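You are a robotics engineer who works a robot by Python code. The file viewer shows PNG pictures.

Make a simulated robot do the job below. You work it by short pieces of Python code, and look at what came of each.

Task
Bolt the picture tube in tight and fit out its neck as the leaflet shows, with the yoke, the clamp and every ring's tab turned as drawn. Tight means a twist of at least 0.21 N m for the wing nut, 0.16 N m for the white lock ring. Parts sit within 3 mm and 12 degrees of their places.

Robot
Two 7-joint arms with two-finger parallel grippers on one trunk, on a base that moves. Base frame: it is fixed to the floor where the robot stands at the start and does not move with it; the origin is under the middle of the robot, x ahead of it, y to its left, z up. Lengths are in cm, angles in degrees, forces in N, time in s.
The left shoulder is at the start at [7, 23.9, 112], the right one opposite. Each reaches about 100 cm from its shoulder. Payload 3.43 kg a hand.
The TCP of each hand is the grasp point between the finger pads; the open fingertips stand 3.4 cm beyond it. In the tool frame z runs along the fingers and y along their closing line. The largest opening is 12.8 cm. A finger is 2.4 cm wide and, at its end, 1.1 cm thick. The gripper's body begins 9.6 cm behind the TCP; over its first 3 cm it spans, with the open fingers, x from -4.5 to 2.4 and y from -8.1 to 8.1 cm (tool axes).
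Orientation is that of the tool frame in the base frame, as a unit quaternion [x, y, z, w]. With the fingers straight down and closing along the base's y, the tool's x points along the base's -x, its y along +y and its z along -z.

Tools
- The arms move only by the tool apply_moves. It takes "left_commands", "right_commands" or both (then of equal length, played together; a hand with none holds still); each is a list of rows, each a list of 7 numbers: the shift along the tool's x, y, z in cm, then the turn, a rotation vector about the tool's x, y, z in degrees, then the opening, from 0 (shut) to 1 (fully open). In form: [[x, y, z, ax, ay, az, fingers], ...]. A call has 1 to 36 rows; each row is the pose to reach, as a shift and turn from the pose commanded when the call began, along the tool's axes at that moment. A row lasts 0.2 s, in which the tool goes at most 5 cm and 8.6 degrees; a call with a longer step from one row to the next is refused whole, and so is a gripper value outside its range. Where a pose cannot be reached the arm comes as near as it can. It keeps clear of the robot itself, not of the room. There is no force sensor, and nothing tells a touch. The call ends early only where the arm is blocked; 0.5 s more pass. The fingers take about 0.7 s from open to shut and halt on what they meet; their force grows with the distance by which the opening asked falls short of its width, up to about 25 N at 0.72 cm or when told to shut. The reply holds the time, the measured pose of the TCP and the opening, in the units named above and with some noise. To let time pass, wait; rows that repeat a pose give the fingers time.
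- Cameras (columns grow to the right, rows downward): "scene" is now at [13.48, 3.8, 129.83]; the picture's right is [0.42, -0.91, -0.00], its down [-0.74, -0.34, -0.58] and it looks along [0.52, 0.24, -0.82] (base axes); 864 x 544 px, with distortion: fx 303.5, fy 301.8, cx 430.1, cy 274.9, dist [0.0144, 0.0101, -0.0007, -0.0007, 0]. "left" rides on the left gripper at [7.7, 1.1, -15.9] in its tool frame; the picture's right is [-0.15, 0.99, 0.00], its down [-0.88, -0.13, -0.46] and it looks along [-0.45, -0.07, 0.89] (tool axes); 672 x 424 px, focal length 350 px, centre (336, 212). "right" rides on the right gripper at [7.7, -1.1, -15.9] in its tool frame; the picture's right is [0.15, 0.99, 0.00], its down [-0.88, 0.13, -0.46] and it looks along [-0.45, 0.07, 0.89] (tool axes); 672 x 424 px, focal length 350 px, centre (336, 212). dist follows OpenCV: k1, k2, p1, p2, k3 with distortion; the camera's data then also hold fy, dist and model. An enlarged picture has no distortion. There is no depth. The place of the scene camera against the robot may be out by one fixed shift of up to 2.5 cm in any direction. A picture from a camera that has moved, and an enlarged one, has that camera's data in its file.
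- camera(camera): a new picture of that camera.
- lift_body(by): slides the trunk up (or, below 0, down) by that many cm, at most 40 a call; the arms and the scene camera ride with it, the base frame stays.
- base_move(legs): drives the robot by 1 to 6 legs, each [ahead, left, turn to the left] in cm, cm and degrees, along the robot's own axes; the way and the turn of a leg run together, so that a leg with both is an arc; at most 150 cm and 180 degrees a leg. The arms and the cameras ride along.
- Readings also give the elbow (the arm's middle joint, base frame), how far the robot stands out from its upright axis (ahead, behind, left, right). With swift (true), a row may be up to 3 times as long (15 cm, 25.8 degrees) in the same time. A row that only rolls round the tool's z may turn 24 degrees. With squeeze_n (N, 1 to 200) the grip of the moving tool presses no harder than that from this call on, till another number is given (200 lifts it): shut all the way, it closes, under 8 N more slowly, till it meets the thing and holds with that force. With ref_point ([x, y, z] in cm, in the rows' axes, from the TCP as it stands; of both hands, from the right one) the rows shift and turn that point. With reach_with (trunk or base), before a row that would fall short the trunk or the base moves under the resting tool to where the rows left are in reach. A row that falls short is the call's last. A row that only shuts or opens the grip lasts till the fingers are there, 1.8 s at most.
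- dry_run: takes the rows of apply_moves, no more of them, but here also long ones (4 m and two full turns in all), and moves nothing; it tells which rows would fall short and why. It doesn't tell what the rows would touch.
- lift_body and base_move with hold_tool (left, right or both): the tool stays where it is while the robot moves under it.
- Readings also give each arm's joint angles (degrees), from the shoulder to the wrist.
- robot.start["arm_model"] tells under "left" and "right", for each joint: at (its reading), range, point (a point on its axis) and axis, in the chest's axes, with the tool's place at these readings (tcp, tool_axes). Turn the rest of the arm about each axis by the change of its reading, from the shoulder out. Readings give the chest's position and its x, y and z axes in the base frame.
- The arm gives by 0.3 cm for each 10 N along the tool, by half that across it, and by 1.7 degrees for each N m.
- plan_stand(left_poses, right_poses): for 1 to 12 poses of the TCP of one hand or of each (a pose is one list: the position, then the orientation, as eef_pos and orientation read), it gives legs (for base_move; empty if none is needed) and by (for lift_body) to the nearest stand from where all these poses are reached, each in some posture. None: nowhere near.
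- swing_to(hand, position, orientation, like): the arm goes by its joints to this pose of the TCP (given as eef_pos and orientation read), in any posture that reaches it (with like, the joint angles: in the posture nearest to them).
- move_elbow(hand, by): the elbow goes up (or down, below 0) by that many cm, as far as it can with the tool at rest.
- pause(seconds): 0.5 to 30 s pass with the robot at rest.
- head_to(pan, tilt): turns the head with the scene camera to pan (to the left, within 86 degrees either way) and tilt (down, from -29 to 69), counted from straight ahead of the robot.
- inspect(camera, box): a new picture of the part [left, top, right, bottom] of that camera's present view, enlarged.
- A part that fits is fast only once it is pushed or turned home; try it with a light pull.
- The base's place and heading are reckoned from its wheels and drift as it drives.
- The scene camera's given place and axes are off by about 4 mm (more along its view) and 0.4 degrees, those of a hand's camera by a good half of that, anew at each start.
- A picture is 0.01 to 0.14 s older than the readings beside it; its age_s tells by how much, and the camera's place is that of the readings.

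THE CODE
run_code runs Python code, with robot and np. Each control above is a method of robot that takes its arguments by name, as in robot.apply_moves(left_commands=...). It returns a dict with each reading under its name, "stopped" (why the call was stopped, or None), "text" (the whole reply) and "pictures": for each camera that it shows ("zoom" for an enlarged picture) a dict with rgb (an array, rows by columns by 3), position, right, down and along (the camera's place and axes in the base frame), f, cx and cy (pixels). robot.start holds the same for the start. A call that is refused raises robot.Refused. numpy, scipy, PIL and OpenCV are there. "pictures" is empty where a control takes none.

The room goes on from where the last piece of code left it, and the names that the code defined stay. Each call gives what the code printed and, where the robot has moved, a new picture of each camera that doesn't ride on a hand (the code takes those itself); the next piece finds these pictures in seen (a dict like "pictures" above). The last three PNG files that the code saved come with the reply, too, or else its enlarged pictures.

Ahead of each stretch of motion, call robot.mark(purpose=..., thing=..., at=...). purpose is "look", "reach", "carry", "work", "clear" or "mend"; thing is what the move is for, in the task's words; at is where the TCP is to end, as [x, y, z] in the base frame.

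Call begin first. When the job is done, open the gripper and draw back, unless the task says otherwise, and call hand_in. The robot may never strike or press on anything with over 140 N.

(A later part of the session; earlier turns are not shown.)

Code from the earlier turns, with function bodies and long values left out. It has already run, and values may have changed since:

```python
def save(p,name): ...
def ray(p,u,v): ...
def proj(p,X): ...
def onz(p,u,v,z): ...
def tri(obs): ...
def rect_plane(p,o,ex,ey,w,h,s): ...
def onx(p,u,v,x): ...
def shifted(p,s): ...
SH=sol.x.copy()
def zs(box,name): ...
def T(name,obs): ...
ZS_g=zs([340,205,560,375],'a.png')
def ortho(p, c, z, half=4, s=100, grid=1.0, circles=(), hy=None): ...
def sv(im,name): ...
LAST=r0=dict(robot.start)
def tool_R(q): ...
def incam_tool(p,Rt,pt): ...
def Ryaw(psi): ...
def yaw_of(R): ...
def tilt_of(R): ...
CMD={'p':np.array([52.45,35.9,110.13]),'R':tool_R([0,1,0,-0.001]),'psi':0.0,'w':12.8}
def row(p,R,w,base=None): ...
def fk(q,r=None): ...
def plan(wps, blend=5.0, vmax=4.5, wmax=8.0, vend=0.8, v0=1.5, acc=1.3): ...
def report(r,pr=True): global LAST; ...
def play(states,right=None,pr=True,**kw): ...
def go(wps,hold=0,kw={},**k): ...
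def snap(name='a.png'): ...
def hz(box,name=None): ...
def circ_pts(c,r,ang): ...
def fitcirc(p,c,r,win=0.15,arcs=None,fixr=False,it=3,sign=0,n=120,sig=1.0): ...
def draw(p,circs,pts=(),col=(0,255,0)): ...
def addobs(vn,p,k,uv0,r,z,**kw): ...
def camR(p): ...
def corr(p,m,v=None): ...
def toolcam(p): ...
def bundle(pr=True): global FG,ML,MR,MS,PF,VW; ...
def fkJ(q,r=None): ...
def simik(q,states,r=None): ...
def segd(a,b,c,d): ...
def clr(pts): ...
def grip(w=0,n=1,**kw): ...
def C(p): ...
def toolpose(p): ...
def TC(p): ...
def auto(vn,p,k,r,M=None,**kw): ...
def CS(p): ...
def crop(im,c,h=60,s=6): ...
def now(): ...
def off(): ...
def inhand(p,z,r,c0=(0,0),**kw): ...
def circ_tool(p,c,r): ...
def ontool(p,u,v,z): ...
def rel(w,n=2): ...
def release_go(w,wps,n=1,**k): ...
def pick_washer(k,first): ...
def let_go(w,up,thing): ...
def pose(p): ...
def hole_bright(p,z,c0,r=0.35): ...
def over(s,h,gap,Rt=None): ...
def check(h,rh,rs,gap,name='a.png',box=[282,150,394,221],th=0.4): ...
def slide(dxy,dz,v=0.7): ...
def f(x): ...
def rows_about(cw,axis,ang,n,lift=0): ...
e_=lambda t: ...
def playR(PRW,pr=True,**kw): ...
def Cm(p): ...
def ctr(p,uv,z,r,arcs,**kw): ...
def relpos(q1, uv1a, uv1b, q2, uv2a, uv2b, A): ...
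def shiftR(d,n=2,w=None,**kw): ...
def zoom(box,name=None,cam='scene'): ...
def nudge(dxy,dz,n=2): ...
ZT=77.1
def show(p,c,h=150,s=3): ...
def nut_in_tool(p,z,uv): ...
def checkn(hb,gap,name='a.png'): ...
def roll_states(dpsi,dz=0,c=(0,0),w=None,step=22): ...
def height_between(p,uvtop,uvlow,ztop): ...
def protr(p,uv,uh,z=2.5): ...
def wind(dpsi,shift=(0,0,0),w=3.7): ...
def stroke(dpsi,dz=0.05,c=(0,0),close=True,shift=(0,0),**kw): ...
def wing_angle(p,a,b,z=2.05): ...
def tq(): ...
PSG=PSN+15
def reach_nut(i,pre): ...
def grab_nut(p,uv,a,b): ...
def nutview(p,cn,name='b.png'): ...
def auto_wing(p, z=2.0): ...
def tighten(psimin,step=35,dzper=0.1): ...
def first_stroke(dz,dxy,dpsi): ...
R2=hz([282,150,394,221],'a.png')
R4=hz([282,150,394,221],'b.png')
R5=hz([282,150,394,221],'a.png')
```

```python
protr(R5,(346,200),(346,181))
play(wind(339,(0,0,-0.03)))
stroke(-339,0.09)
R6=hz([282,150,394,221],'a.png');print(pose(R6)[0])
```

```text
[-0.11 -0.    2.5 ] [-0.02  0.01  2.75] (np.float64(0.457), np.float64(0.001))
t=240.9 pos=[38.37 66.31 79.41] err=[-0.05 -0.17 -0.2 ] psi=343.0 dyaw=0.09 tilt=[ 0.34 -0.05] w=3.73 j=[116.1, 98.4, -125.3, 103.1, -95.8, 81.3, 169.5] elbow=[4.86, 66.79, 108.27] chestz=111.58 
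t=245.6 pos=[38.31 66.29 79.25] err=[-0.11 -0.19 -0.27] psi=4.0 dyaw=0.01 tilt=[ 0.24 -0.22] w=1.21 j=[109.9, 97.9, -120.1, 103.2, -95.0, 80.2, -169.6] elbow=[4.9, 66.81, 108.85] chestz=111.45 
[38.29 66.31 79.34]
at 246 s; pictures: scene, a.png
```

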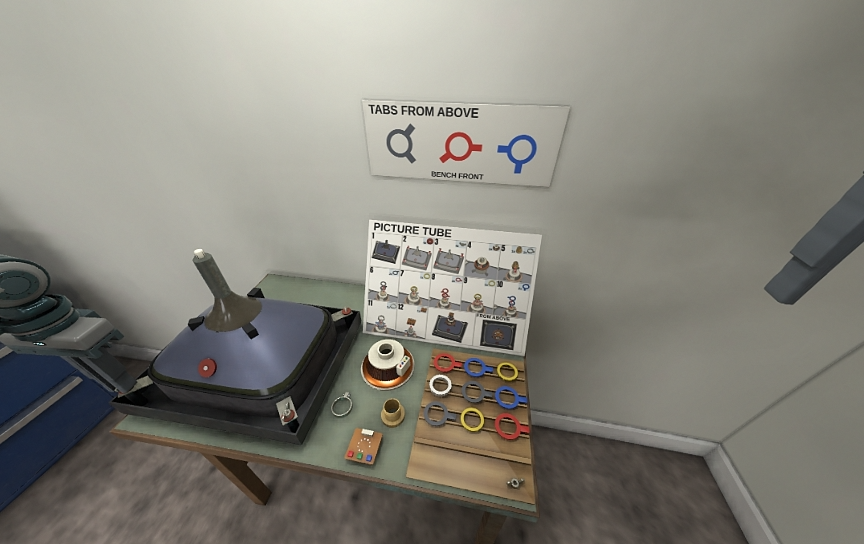

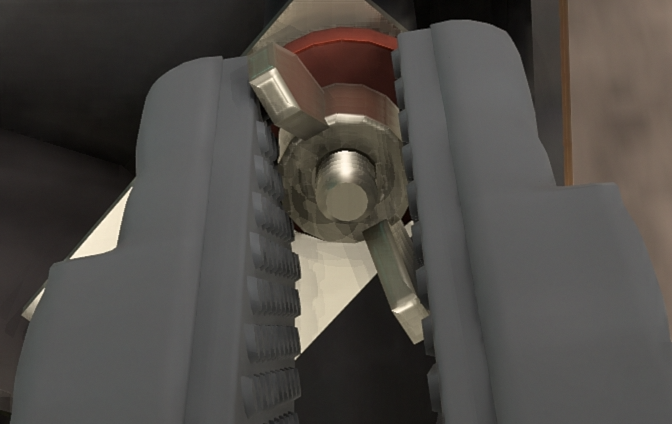

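```python
protr(R6,(346,202),(346,180))
play(wind(220,(0,0,-0.03)))
stroke(-220,0.05)
R7=hz([282,150,394,221],'a.png');print(pose(R7)[0])
```

```text
[-0.12 -0.    2.5 ] [-0.    0.01  2.75] (np.float64(0.557), np.float64(0.003))
t=248.8 pos=[38.36 66.32 79.24] err=[-0.06 -0.16 -0.31] psi=224.0 dyaw=-0.06 tilt=[-0.02 -0.26] w=3.71 j=[114.7, 98.1, -124.2, 102.9, -95.3, 81.1, 50.1] elbow=[4.44, 66.73, 108.5] chestz=111.69 
t=252.5 pos=[38.17 66.43 79.18] err=[-0.25 -0.05 -0.32] psi=4.0 dyaw=0.13 tilt=[ 0.12 -0.22] w=1.22 j=[109.3, 97.9, -119.6, 103.1, -94.8, 80.1, -169.5] elbow=[4.59, 66.87, 108.92] chestz=111.43 
[38.23 66.38 79.28]
at 253 s; pictures: scene, a.png
```

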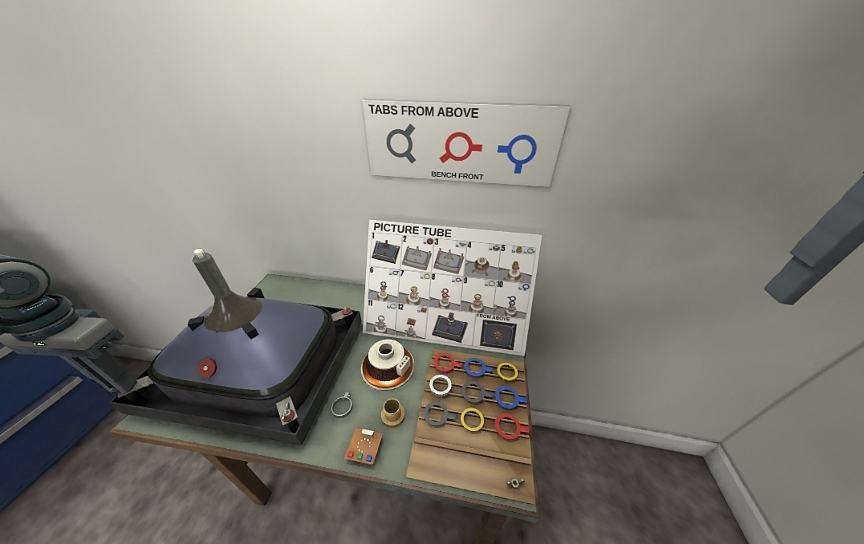

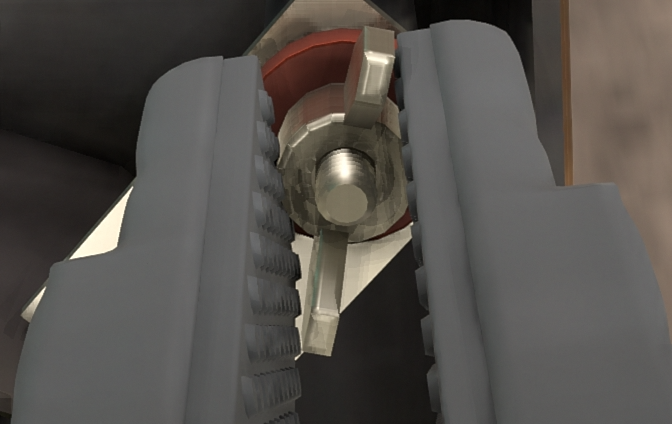

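```python
protr(R7,(346,203),(346,178))
play(wind(150,(0,0,-0.03)))
stroke(-55,0.01)
ok,R9=tighten(4,step=22);save(R9,'a.png');print(ok)
```

```text
[-0.14 -0.01  2.5 ] [0.01 0.01 2.75] (np.float64(0.639), np.float64(-0.0))
t=255.2 pos=[38.2  66.43 79.29] err=[-0.22 -0.05 -0.24] psi=154.0 dyaw=-0.02 tilt=[ 0.22 -0.05] w=3.7 j=[113.8, 98.3, -123.4, 103.1, -95.6, 80.9, -19.8] elbow=[4.44, 66.79, 108.53] chestz=111.48 
t=257.7 pos=[38.26 66.27 79.28] err=[-0.16 -0.21 -0.24] psi=99.0 dyaw=0.73 tilt=[ 0.03 -0.32] w=1.26 j=[108.6, 97.6, -118.8, 102.9, -94.4, 80.5, -74.1] elbow=[4.73, 66.79, 108.91] chestz=111.31 
psi=77 w=1.33 dyaw=0.98 pic=0.79 z=79.28 elbow=108.68 j7=-96.0
True
at 259 s; pictures: scene, a.png
```

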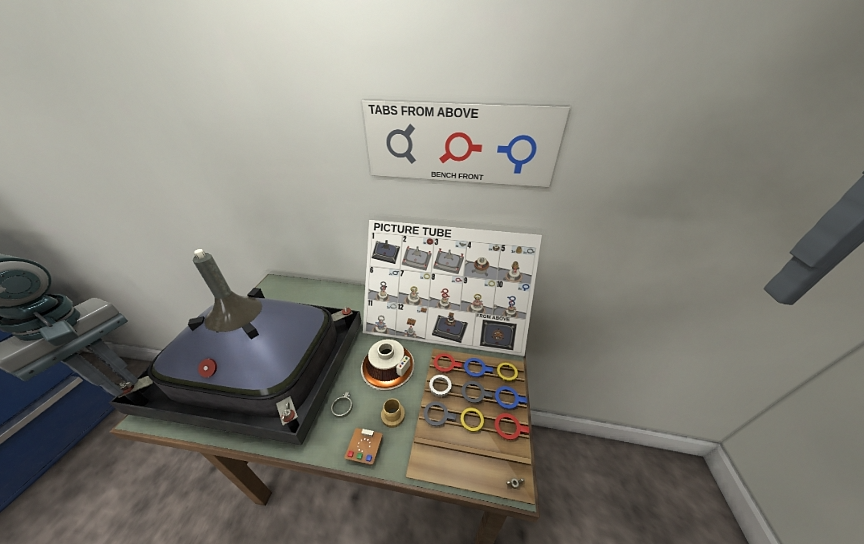

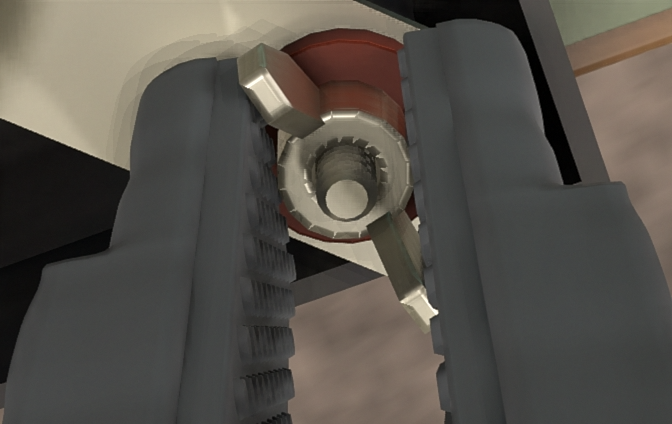

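```python
robot.mark(purpose='clear',thing='wing nut on the front left stud',at=list(CMD['p']+[0,0,4]))
grip(3.4);R11=hz([282,150,394,221],'a.png')
O3=reach_nut(3,[(CMD['p']+[0,0,7],77,3.4),([38.3,58,89],80,2.7),([38.5,42,89],88,2.7),([41,18,85],108,2.7)])
```

```text
t=259.3 pos=[38.22 66.4  79.37] err=[-0.2  -0.08 -0.14] psi=77.0 dyaw=0.02 tilt=[0.36 0.29] w=3.44 j=[112.1, 98.1, -122.0, 103.1, -95.5, 80.5, -96.7] elbow=[4.85, 66.92, 108.78] chestz=111.44 
t=264.9 pos=[36.92 -9.43 74.51] err=[ 0.01 -0.13 -0.09] psi=124.4 dyaw=0.06 tilt=[-0.1   0.05] w=2.73 j=[87.6, -1.1, -110.4, 116.6, -101.8, 73.0, 64.3] elbow=[49.63, 20.1, 108.64] chestz=111.63 
[36.91 -9.4  74.53]
at 265 s; pictures: scene, a.png, b.png
```

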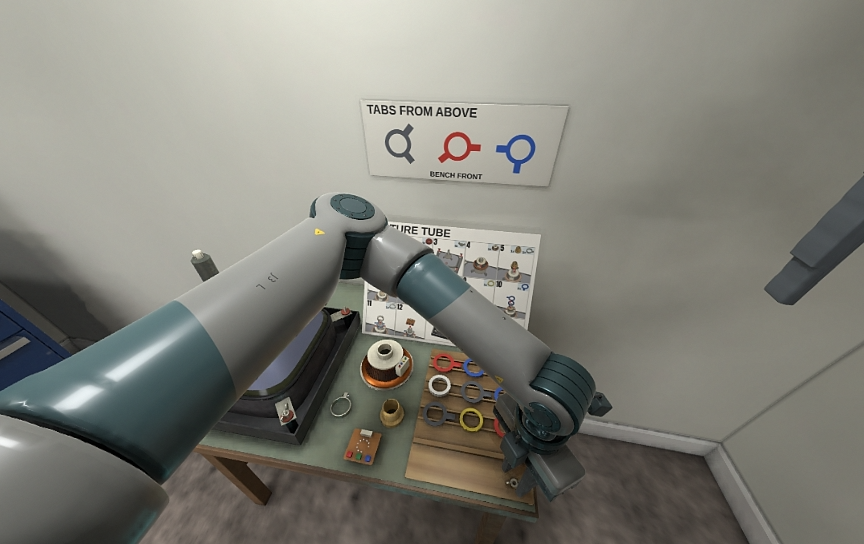

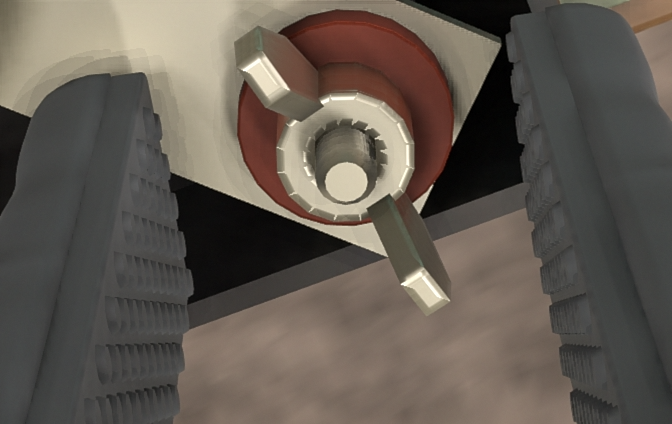

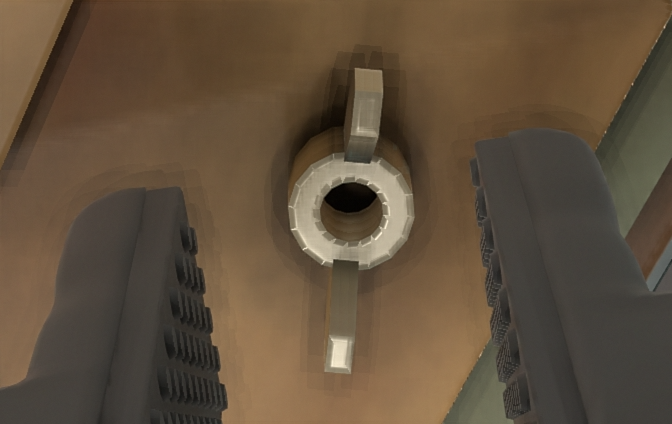

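```python
O4,zn=grab_nut(O3,(351,211.5),(367,112),(340,353))
robot.mark(purpose='carry',thing='wing nut onto the rear right stud',at=[65.66,32.5,80])
go([(CMD['p']+[0,0,6],PSG+10,0),([56,18,88],245,0),([65.8,32.65,86],301,0)],blend=9,wmax=8.4)
print('clear',clr(fkJ(LAST['left_joint angles'])[3]))
if LAST['left_elbow'][2]<120:
    r=robot.move_elbow(hand='left',by=round(123-LAST['left_elbow'][2]));report(r)
Q1=hz([282,110,408,190],'a.png');print(pose(Q1)[0]);Q1n=hz([282,150,394,221])
cn=np.array([-0.07,0.0,zn]);nutview(Q1n,cn)
```

```text
[-0.02  0.1   5.25] [-0.    0.11  4.45] -14.517016287229504
t=266.3 pos=[36.71 -9.41 71.99] err=[-0.09 -0.09 -0.11] psi=124.4 dyaw=0.06 tilt=[-0.15  0.21] w=1.18 j=[85.3, -1.3, -112.3, 115.2, -104.3, 72.2, 64.1] elbow=[49.48, 19.87, 106.64] chestz=111.63 
2.734285558479428
t=272.3 pos=[65.5  32.65 85.99] err=[-0.3   0.   -0.01] psi=301.0 dyaw=-0.23 tilt=[0.16 0.04] w=1.18 j=[97.6, 46.5, -105.2, 90.8, -85.2, 80.2, 163.9] elbow=[38.71, 53.04, 115.11] chestz=111.71 
clear 12.706062949955255
t=273.6 pos=[65.63 32.52 86.01] err=[-0.17 -0.13  0.01] psi=301.0 dyaw=-0.23 tilt=[0.16 0.04] w=1.18 j=[112.7, 40.6, -131.0, 90.8, -71.9, 65.0, 160.8] elbow=[39.2, 50.39, 122.83] chestz=111.67 
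[65.61 32.48 86.  ]
at 274 s; pictures: scene, c.png, a.png, b.png
```

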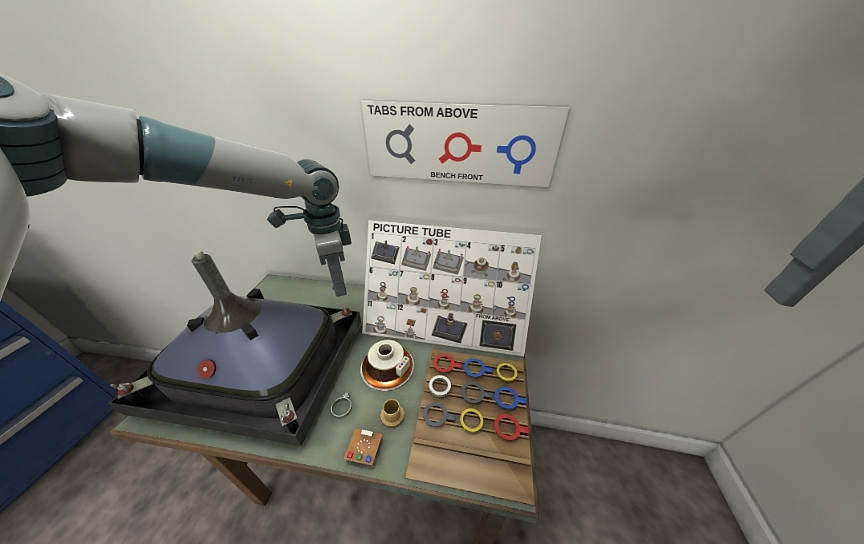

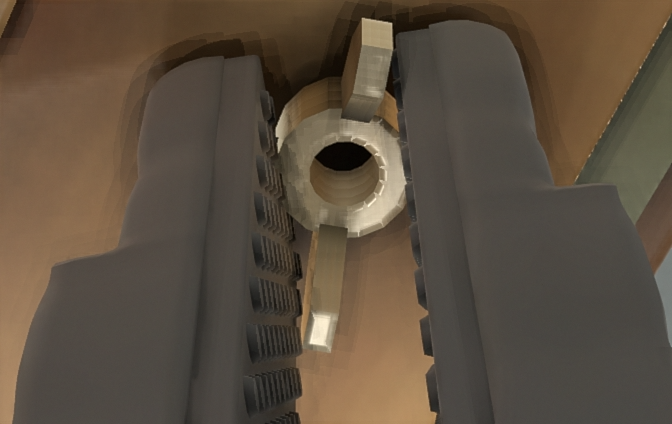

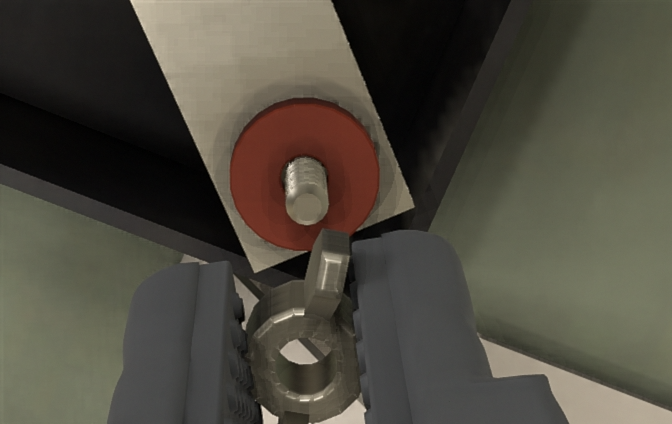

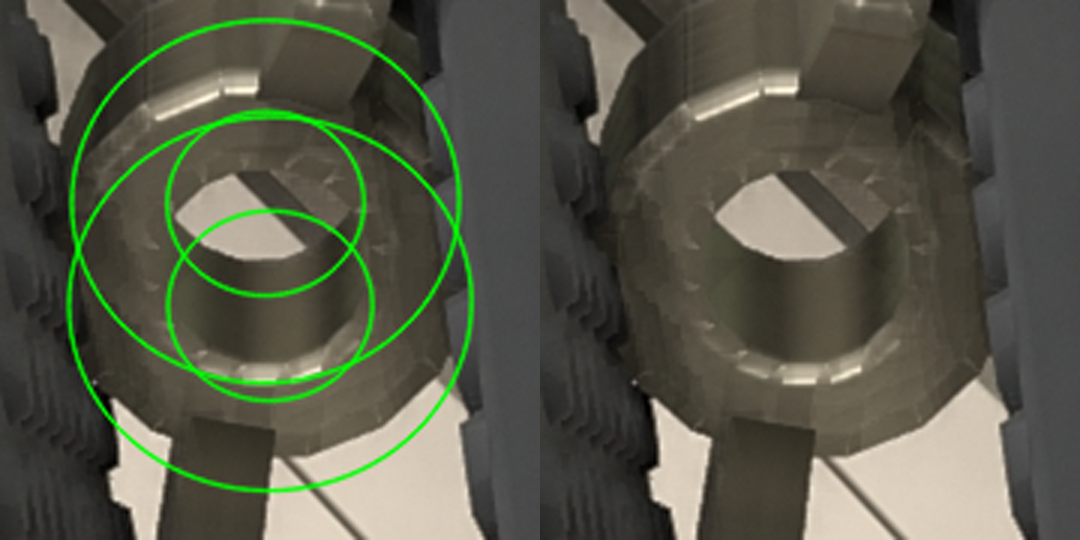

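```python
cn=np.array([0.055,-0.01,2.75]);hb=cn+[0,0,0.9]
t,Rt=pose(Q1);s=ontool(Q1,307.5,208,t[2]-ZT);print(s,t+Rt@s)
go([(over(s,hb,0.15),CMD['psi'],0)],vmax=1.8,vend=0.3)
Q2=checkn(hb,.15);print('clear',clr(fkJ(LAST['left_joint angles'])[3]))
```

```text
[-0.08  0.1   8.9 ] [65.77 32.49 77.1 ]
t=274.8 pos=[65.93 32.52 80.73] err=[-0.04 -0.07 -0.17] psi=301.0 dyaw=-0.23 tilt=[0.16 0.04] w=1.18 j=[106.5, 40.5, -128.9, 89.1, -75.9, 62.7, 161.7] elbow=[40.48, 49.87, 119.39] chestz=111.4 
crop centre px [341 141] pose [65.96 32.52 80.75] gap 0.003008486965575319
clear 13.596663046218598
at 275 s; pictures: scene, a.png
```

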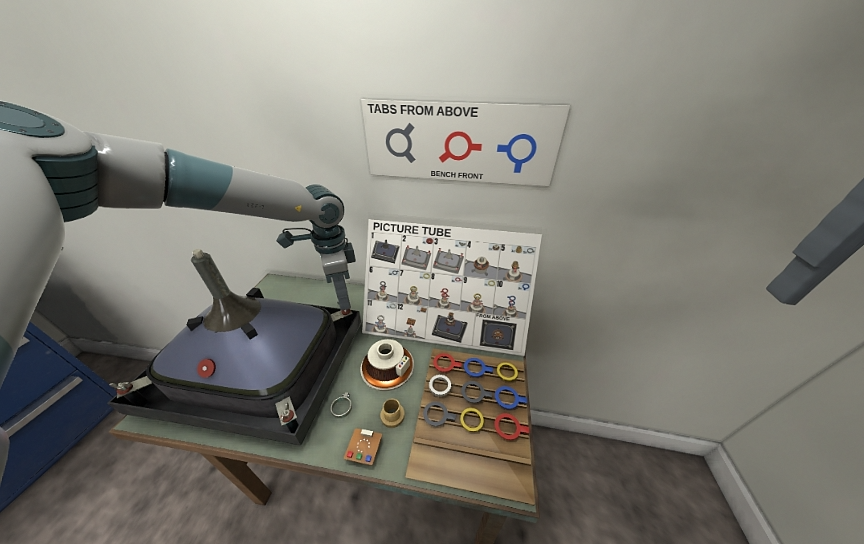

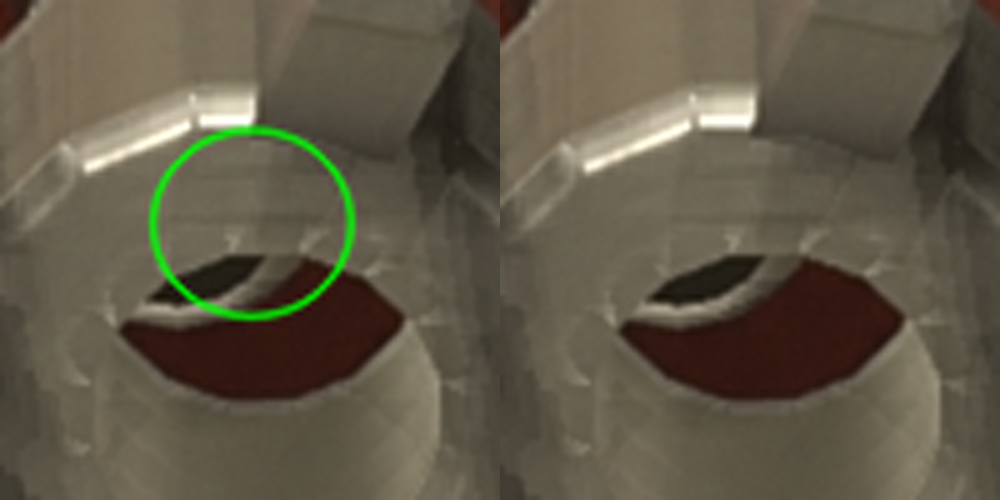

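```python
nudge([0.055,-0.15],0.04,1)
Q3=checkn(hb,.05)
```

```text
t=275.4 pos=[65.78 32.34 80.84] err=[-0.03 -0.22 -0.02] psi=301.0 dyaw=-0.23 tilt=[0.16 0.04] w=1.18 j=[106.6, 40.7, -129.0, 89.6, -76.0, 62.6, 162.1] elbow=[40.43, 49.79, 119.31] chestz=111.4 
crop centre px [341 141] pose [65.75 32.33 80.82] gap 0.07305447042936075
at 275 s; pictures: scene, a.png
```

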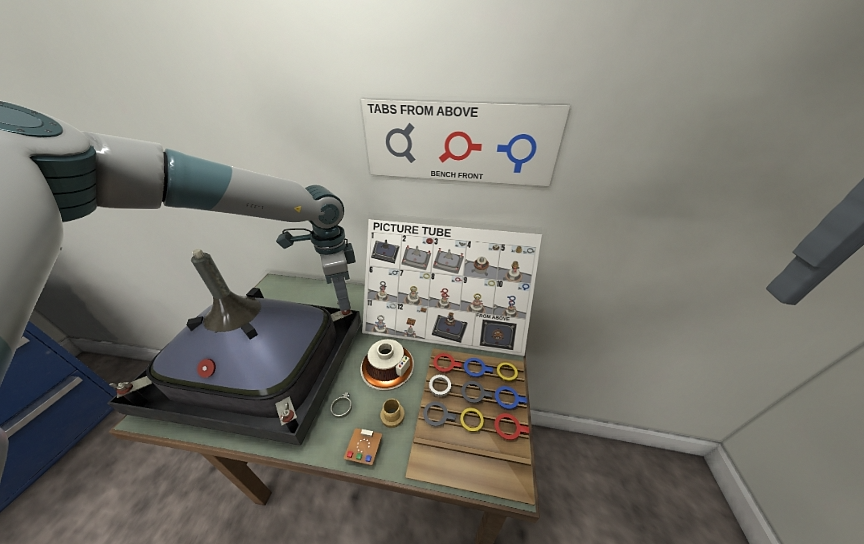

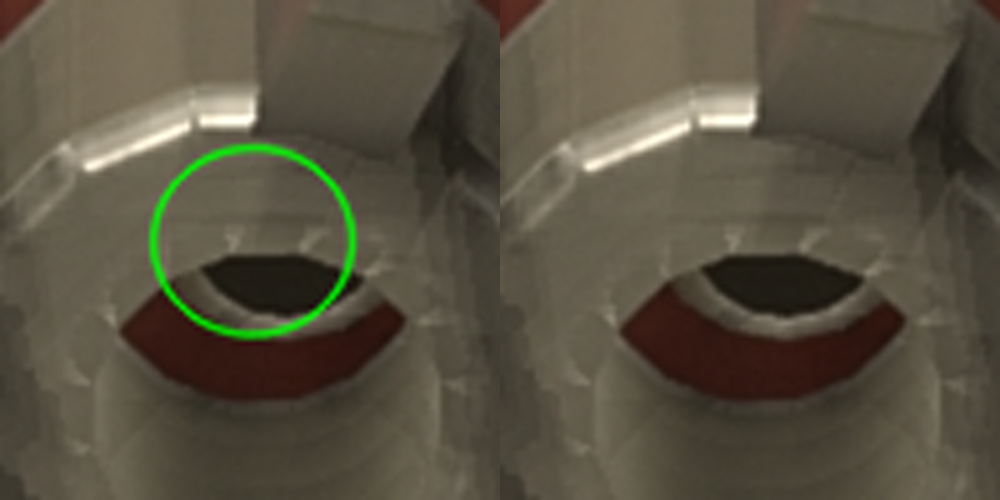

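```python
nudge([0.02,0.04],0.75,4)
Q4=checkn(hb,-.67);save(Q4,'b.png')
```

```text
t=276.5 pos=[65.68 32.42 80.13] err=[-0.15 -0.18  0.02] psi=301.0 dyaw=-0.23 tilt=[0.16 0.04] w=1.18 j=[106.0, 40.7, -129.0, 89.4, -76.3, 62.1, 162.0] elbow=[40.5, 50.2, 118.71] chestz=111.4 
crop centre px [341 141] pose [65.74 32.42 80.13] gap -0.6175895480717286
at 276 s; pictures: scene, a.png, b.png
```

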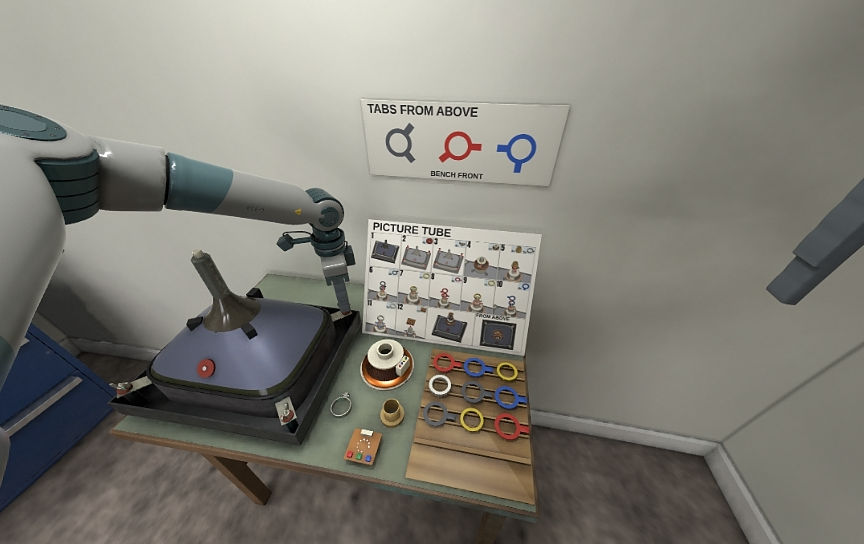

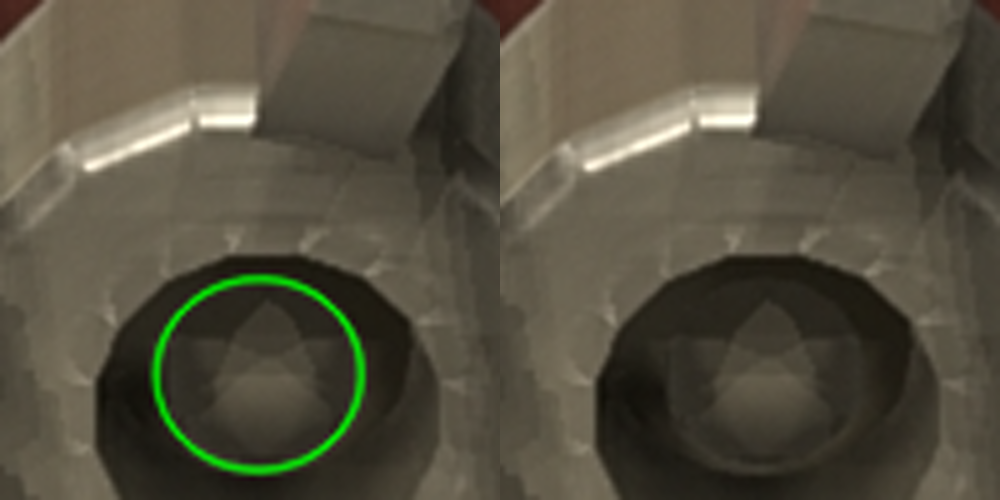

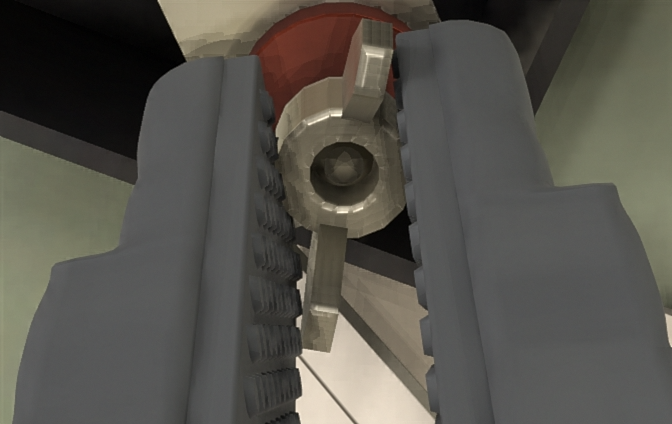

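```python
def first_stroke(dz,dxy,dpsi,c):
    p0=CMD['p'].copy();d=CMD['R']@[dxy[0],dxy[1],0];ps=CMD['psi']
    pre=[np.r_[p0+d+[0,0,-dz/2],ps,0],np.r_[p0+d+[0,0,-dz],ps,0]]
    sv_=dict(CMD);CMD['p']=pre[-1][:3];st=roll_states(dpsi,0.1,c=c,w=0,step=23);CMD.update(sv_)
    return play(pre+st,squeeze_n=16)
def cl(): print('  clear',round(clr(fkJ(LAST['left_joint angles'])[3]),1))
robot.mark(purpose='work',thing='wing nut on the rear right stud',at=list(CMD['p']+[0,0,-1.0]))
first_stroke(0.54,(0,0.01),-329,(0.05,0));cl()
R2=hz([282,150,394,221],'a.png');print(pose(R2)[0])
```

```text
t=280.5 pos=[65.77 32.51 79.4 ] err=[-0.09 -0.11 -0.07] psi=-28.0 dyaw=0.23 tilt=[-0.03 -0.11] w=1.23 j=[94.8, 44.8, -111.4, 88.7, -86.1, 71.9, -165.1] elbow=[39.9, 52.02, 113.43] chestz=111.75 
  clear 9.3
[65.78 32.46 79.44]
at 281 s; pictures: scene, a.png
```

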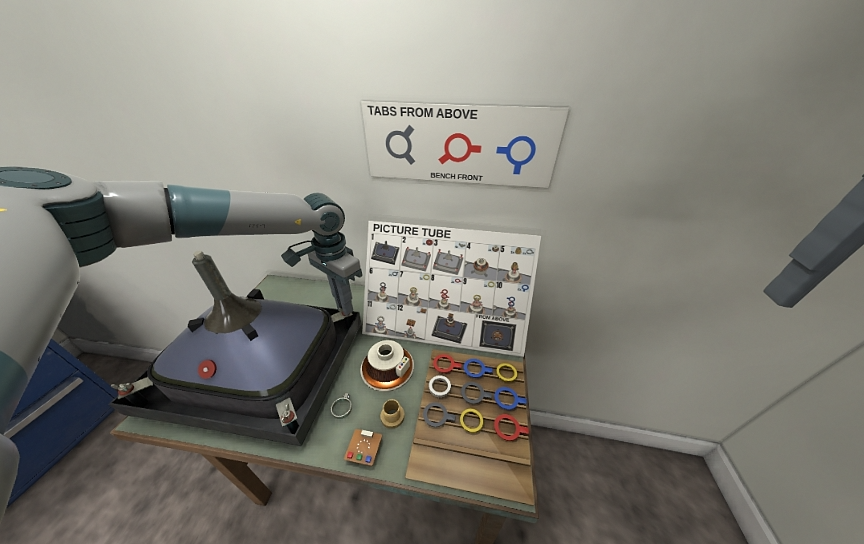

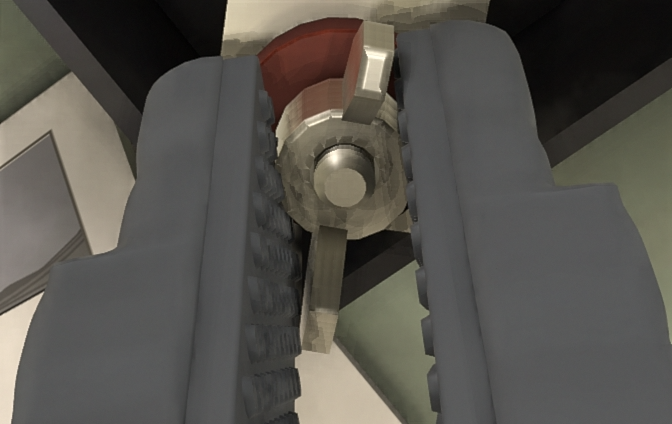

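```python
protr(R2,(344,187),(344,174))
def keep_elbow(zmin,zt):
    cl()
    if LAST['left_elbow'][2]<zmin:
        r=robot.move_elbow(hand='left',by=round(zt-LAST['left_elbow'][2],1));report(r)
play(wind(335,(0.05,0,-0.1)));keep_elbow(117.5,120)
R3=hz([282,150,394,221],'a.png')
stroke(-338,0.09);cl()
R4=hz([282,150,394,221],'b.png');print(pose(R4)[0])
```

```text
[0.02 0.   2.5 ] [0.05 0.   2.75] (np.float64(0.33), np.float64(-0.0))
t=284.7 pos=[65.62 32.56 79.32] err=[-0.2  -0.08 -0.25] psi=307.0 dyaw=0.02 tilt=[ 0.21 -0.1 ] w=3.7 j=[102.8, 42.1, -124.8, 89.2, -79.4, 64.0, 168.8] elbow=[40.52, 50.71, 117.22] chestz=111.77 
  clear 11.9
t=285.7 pos=[65.49 32.57 79.58] err=[-0.33 -0.07  0.01] psi=307.0 dyaw=0.02 tilt=[ 0.21 -0.1 ] w=3.7 j=[108.4, 38.5, -135.3, 89.2, -72.7, 57.4, 166.9] elbow=[41.11, 48.81, 120.04] chestz=111.51 
t=290.7 pos=[65.44 32.55 79.54] err=[-0.38 -0.09  0.06] psi=-31.0 dyaw=-0.10 tilt=[ 0.11 -0.03] w=1.23 j=[94.8, 44.9, -111.5, 89.0, -86.3, 71.8, -168.3] elbow=[39.63, 51.99, 113.61] chestz=111.96 
  clear 9.4
[65.54 32.56 79.48]
at 291 s; pictures: scene, a.png, b.png
```

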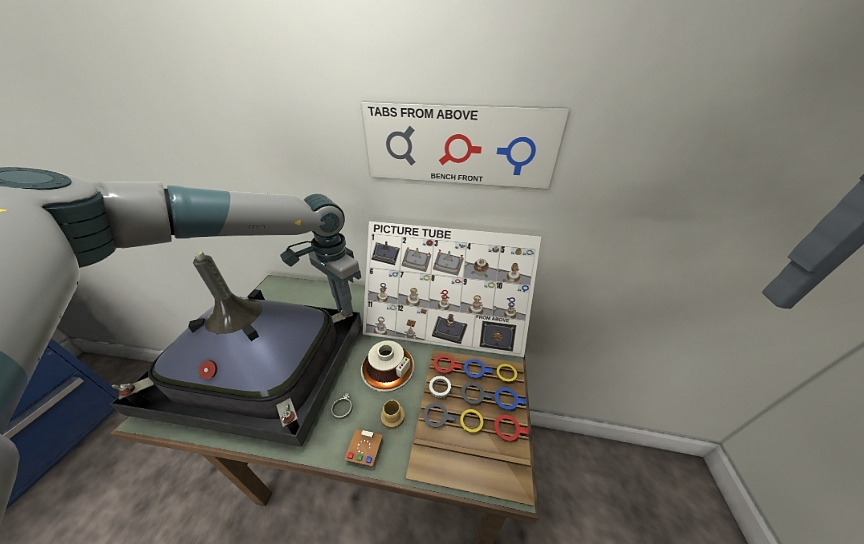

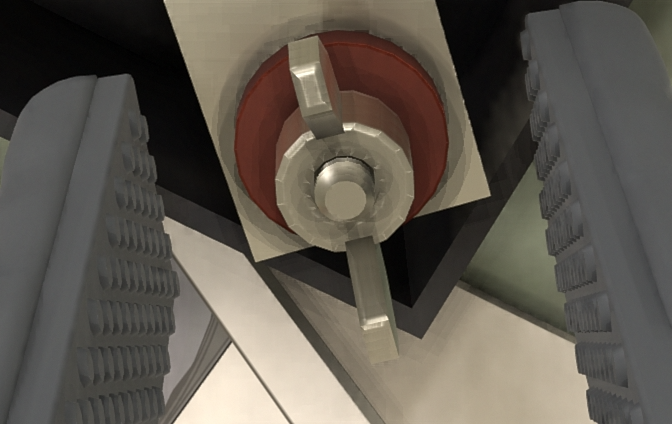

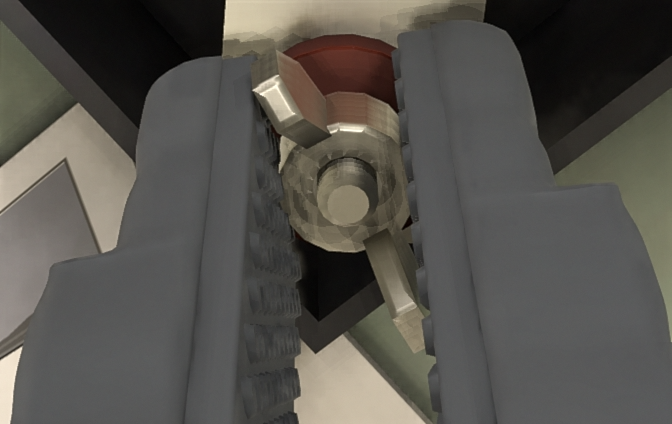

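```python
protr(R4,(348,204),(347,188))
play(wind(220,(-0.05,0,0)));cl()
stroke(-220,0.05);cl()
R5=hz([282,150,394,221],'a.png')
assert clr(fkJ(LAST['left_joint angles'])[3])>8.6 and LAST['left_width']<1.25
play(wind(338,(0,0,-0.03)));cl()
stroke(-338,0.09);cl()
R6=hz([282,150,394,221],'b.png');print(pose(R6)[0])
```

```text
[-0.16  0.    2.5 ] [-0.09  0.01  2.75] (np.float64(0.418), np.float64(0.001))
t=294.4 pos=[65.56 32.46 79.28] err=[-0.3  -0.16 -0.2 ] psi=189.0 dyaw=-0.05 tilt=[ 0.01 -0.11] w=3.72 j=[97.8, 43.6, -117.2, 88.7, -83.5, 68.3, 51.5] elbow=[40.03, 51.34, 115.09] chestz=112.09 
  clear 10.4
t=298.5 pos=[65.62 32.54 79.38] err=[-0.24 -0.08 -0.05] psi=-31.0 dyaw=-0.32 tilt=[ 0.11 -0.03] w=1.2 j=[94.2, 45.0, -110.7, 88.9, -86.6, 72.2, -168.5] elbow=[39.52, 52.42, 113.28] chestz=111.84 
  clear 9.1
t=302.7 pos=[65.8  32.55 79.25] err=[-0.06 -0.07 -0.21] psi=307.0 dyaw=0.38 tilt=[-0.    0.26] w=3.68 j=[101.6, 42.2, -123.4, 88.8, -80.3, 64.9, 169.4] elbow=[40.51, 50.71, 117.02] chestz=111.82 
  clear 11.5
t=307.4 pos=[65.62 32.45 79.21] err=[-0.24 -0.17 -0.16] psi=-31.0 dyaw=-0.21 tilt=[-0.09 -0.33] w=1.21 j=[94.2, 44.9, -110.9, 88.6, -86.2, 71.8, -168.7] elbow=[39.41, 52.11, 113.4] chestz=111.98 
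  clear 9.2
[65.68 32.55 79.32]
at 307 s; pictures: scene, a.png, b.png
```

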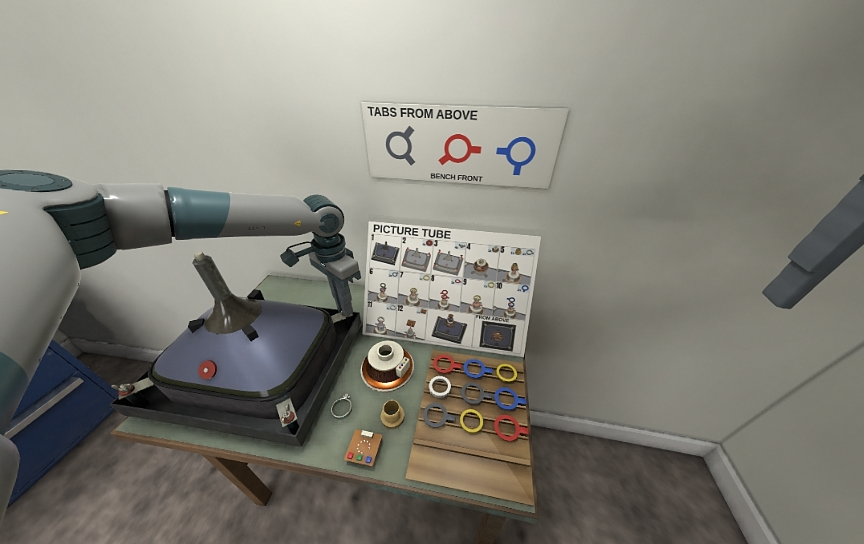

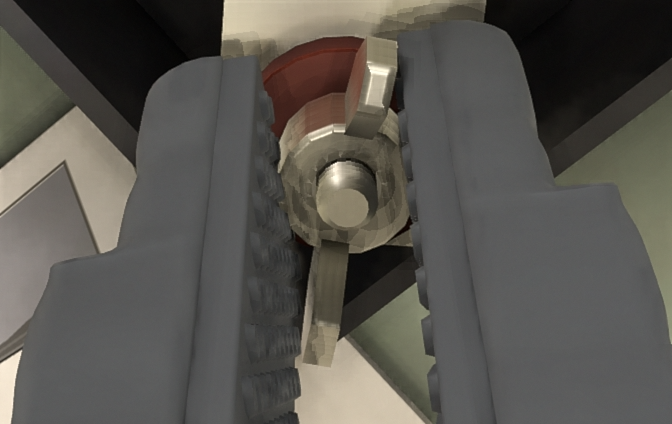

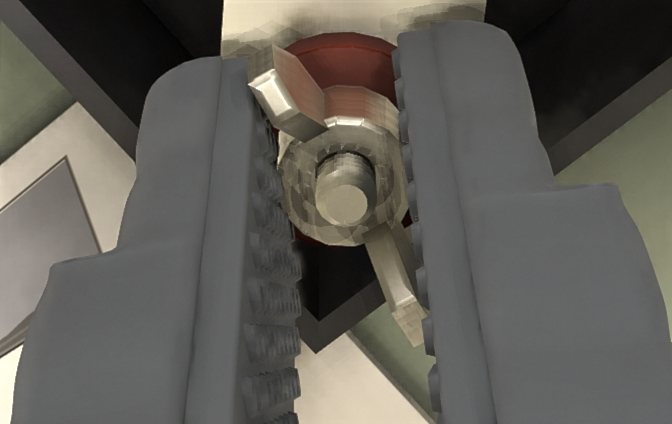

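```python
protr(R6,(346,205),(346,182))
play(wind(220,(0,0,-0.03)));cl()
stroke(-220,0.05);cl()
R7=hz([282,150,394,221],'a.png')
assert clr(fkJ(LAST['left_joint angles'])[3])>8.6 and LAST['left_width']<1.25
play(wind(150,(0,0,-0.03)))
stroke(-55,0.01)
ok,R9=tighten(-31,step=20);save(R9,'b.png');print(ok)
```

```text
[-0.15 -0.01  2.5 ] [-0.02  0.    2.75] (np.float64(0.567), np.float64(0.0))
t=310.7 pos=[65.83 32.59 79.18] err=[-0.03 -0.03 -0.22] psi=189.0 dyaw=0.06 tilt=[-0.23 -0.02] w=3.71 j=[98.2, 43.4, -117.8, 88.4, -82.9, 68.1, 51.2] elbow=[39.81, 51.2, 115.56] chestz=111.98 
  clear 10.5
t=314.7 pos=[65.67 32.45 79.22] err=[-0.19 -0.17 -0.13] psi=-31.0 dyaw=-0.21 tilt=[-0.19  0.17] w=1.19 j=[94.9, 44.6, -111.6, 88.6, -85.8, 72.0, -168.7] elbow=[39.7, 51.79, 113.14] chestz=111.66 
  clear 9.2
t=317.3 pos=[65.76 32.41 79.24] err=[-0.1  -0.21 -0.14] psi=119.0 dyaw=0.07 tilt=[-0.1   0.06] w=3.68 j=[96.0, 44.1, -114.3, 88.5, -84.9, 70.0, -18.3] elbow=[39.7, 51.61, 114.07] chestz=112.08 
t=319.8 pos=[65.59 32.48 79.34] err=[-0.27 -0.14 -0.03] psi=64.0 dyaw=0.58 tilt=[0. 0.] w=1.24 j=[95.0, 44.5, -112.5, 88.7, -85.8, 71.0, -72.6] elbow=[39.44, 51.67, 113.53] chestz=112.07 
psi=44 w=1.3 dyaw=0.92 pic=0.67 z=79.34 elbow=113.78 j7=-92.6
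psi=30 w=1.44 dyaw=1.10 pic=0.96 z=79.34 elbow=113.71 j7=-106.3
True
at 322 s; pictures: scene, a.png, b.png
```

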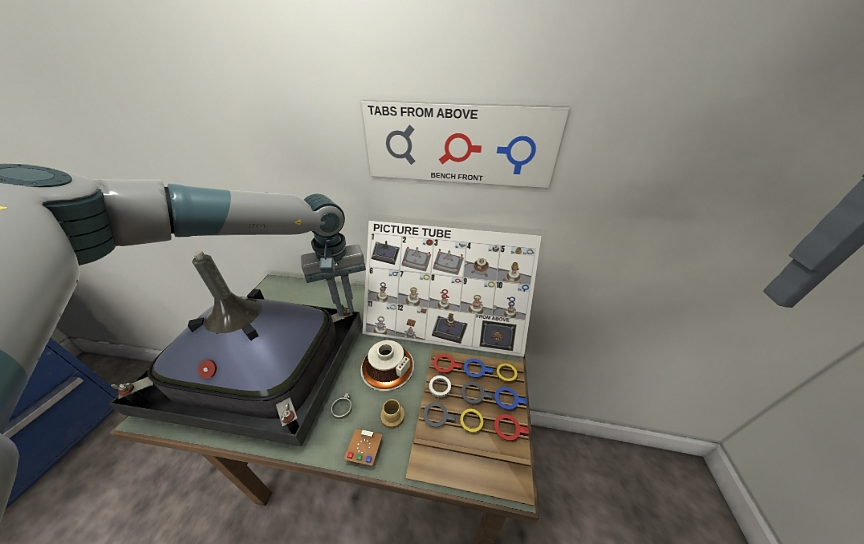

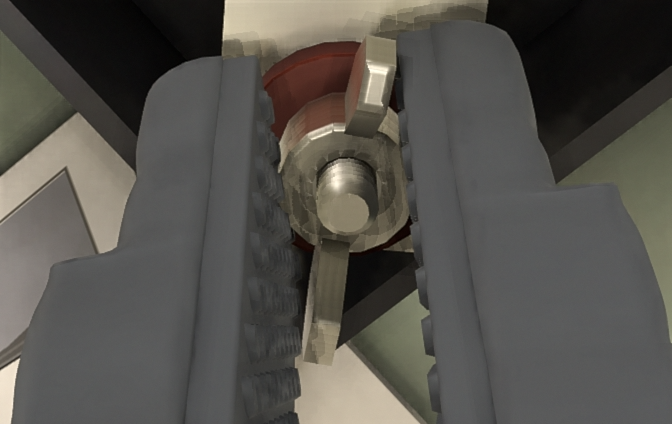

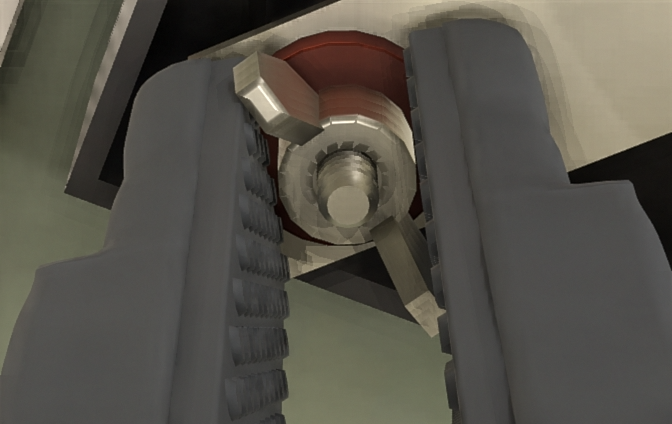

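```python
def ZS(box,name=None): return CS(shifted(zoom(box,name),SH))
La=ZS([462,305,530,362]);Lb=ZS([490,243,545,290]);Lc=ZS([425,305,480,352])
# leaflet plane
BLc=np.array([64.9,28.9,68.5]);TLc=onx(CS(ZS_g),175,51,80.3);print(TLc)
up=(TLc-BLc);up[1]=0;up/=np.linalg.norm(up);ex=np.array([0,-1.,0]);nrm=np.cross(ex,up)
def onleaf(p,u,v):
    o,d=ray(p,u,v);return o+d*((BLc-o)@nrm)/(d@nrm)
def leafview(p,half,s):
    c=onleaf(p,432,272);return rect_plane(p,c-ex*half+up*half,ex,-up,2*half,2*half,s)
sv(leafview(La,5.5,80),'a.png');sv(leafview(Lb,5,80),'b.png');sv(leafview(Lc,5,80),'c.png')
```

```text
[80.3  28.85 94.54]
at 322 s; pictures: a.png, b.png, c.png
```

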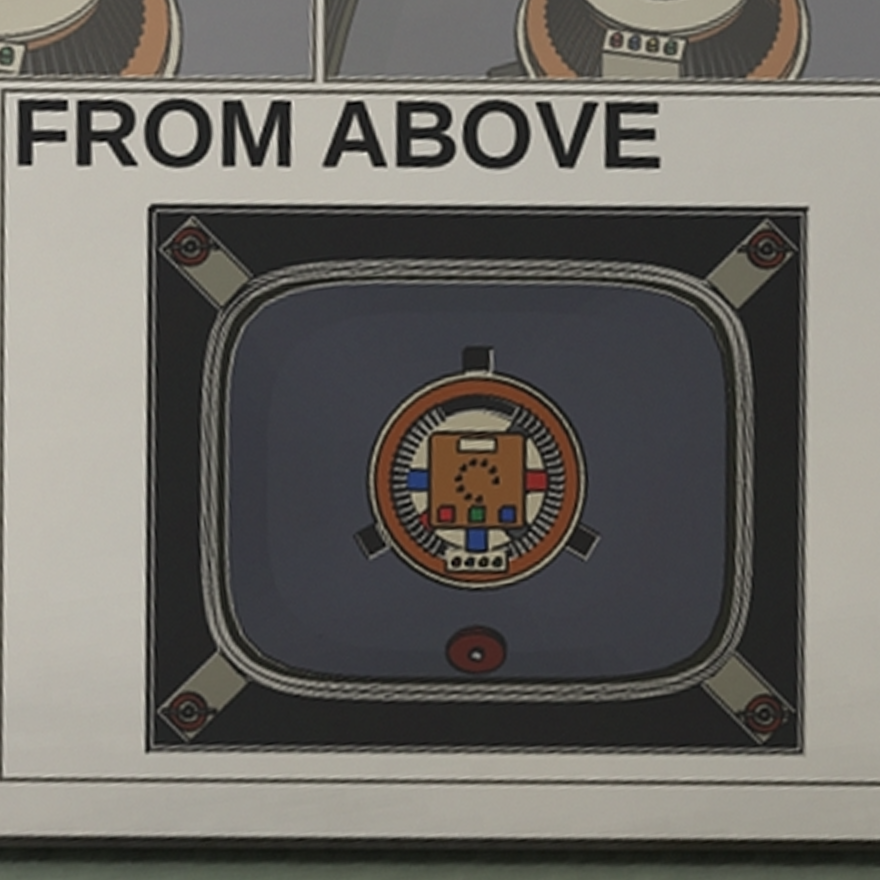

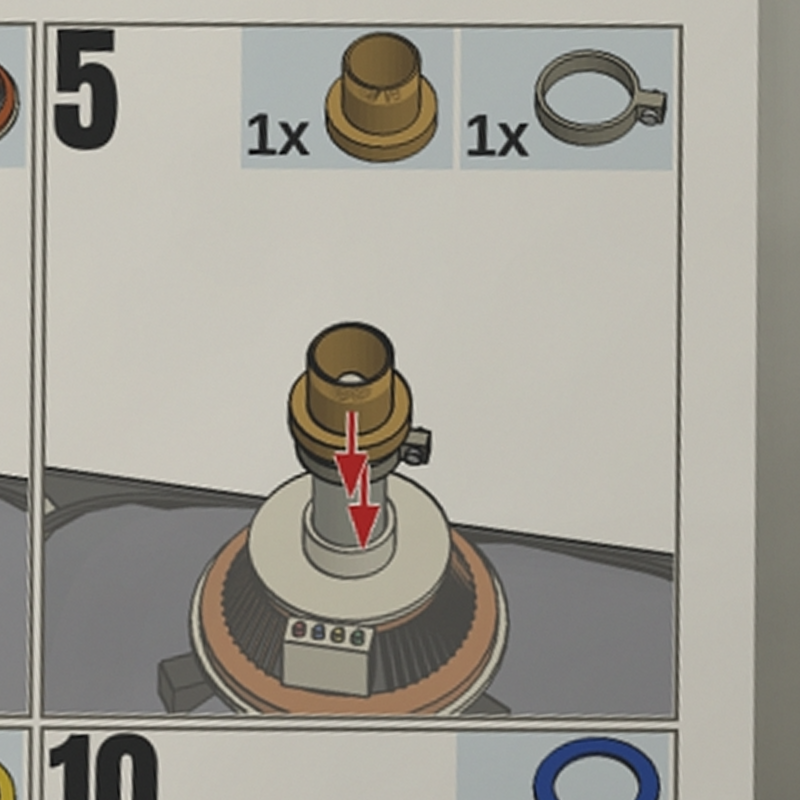

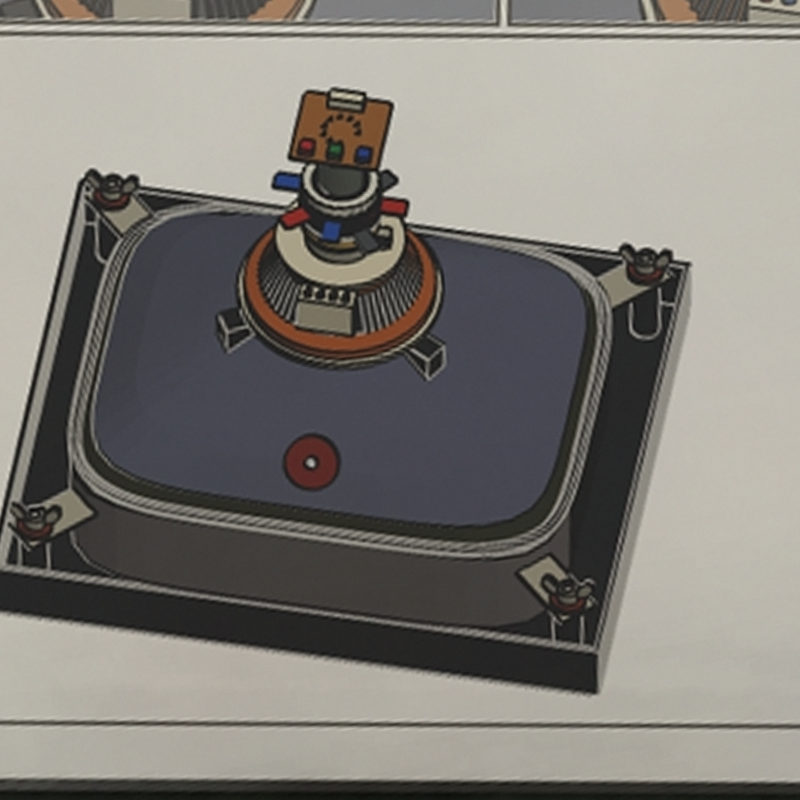

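```python
Zn=ZS([170,240,250,300],'a.png');Zy=ZS([350,335,422,395],'b.png');Zc=ZS([325,385,410,440],'c.png')
```

```text
at 322 s; pictures: a.png, b.png, c.png
```

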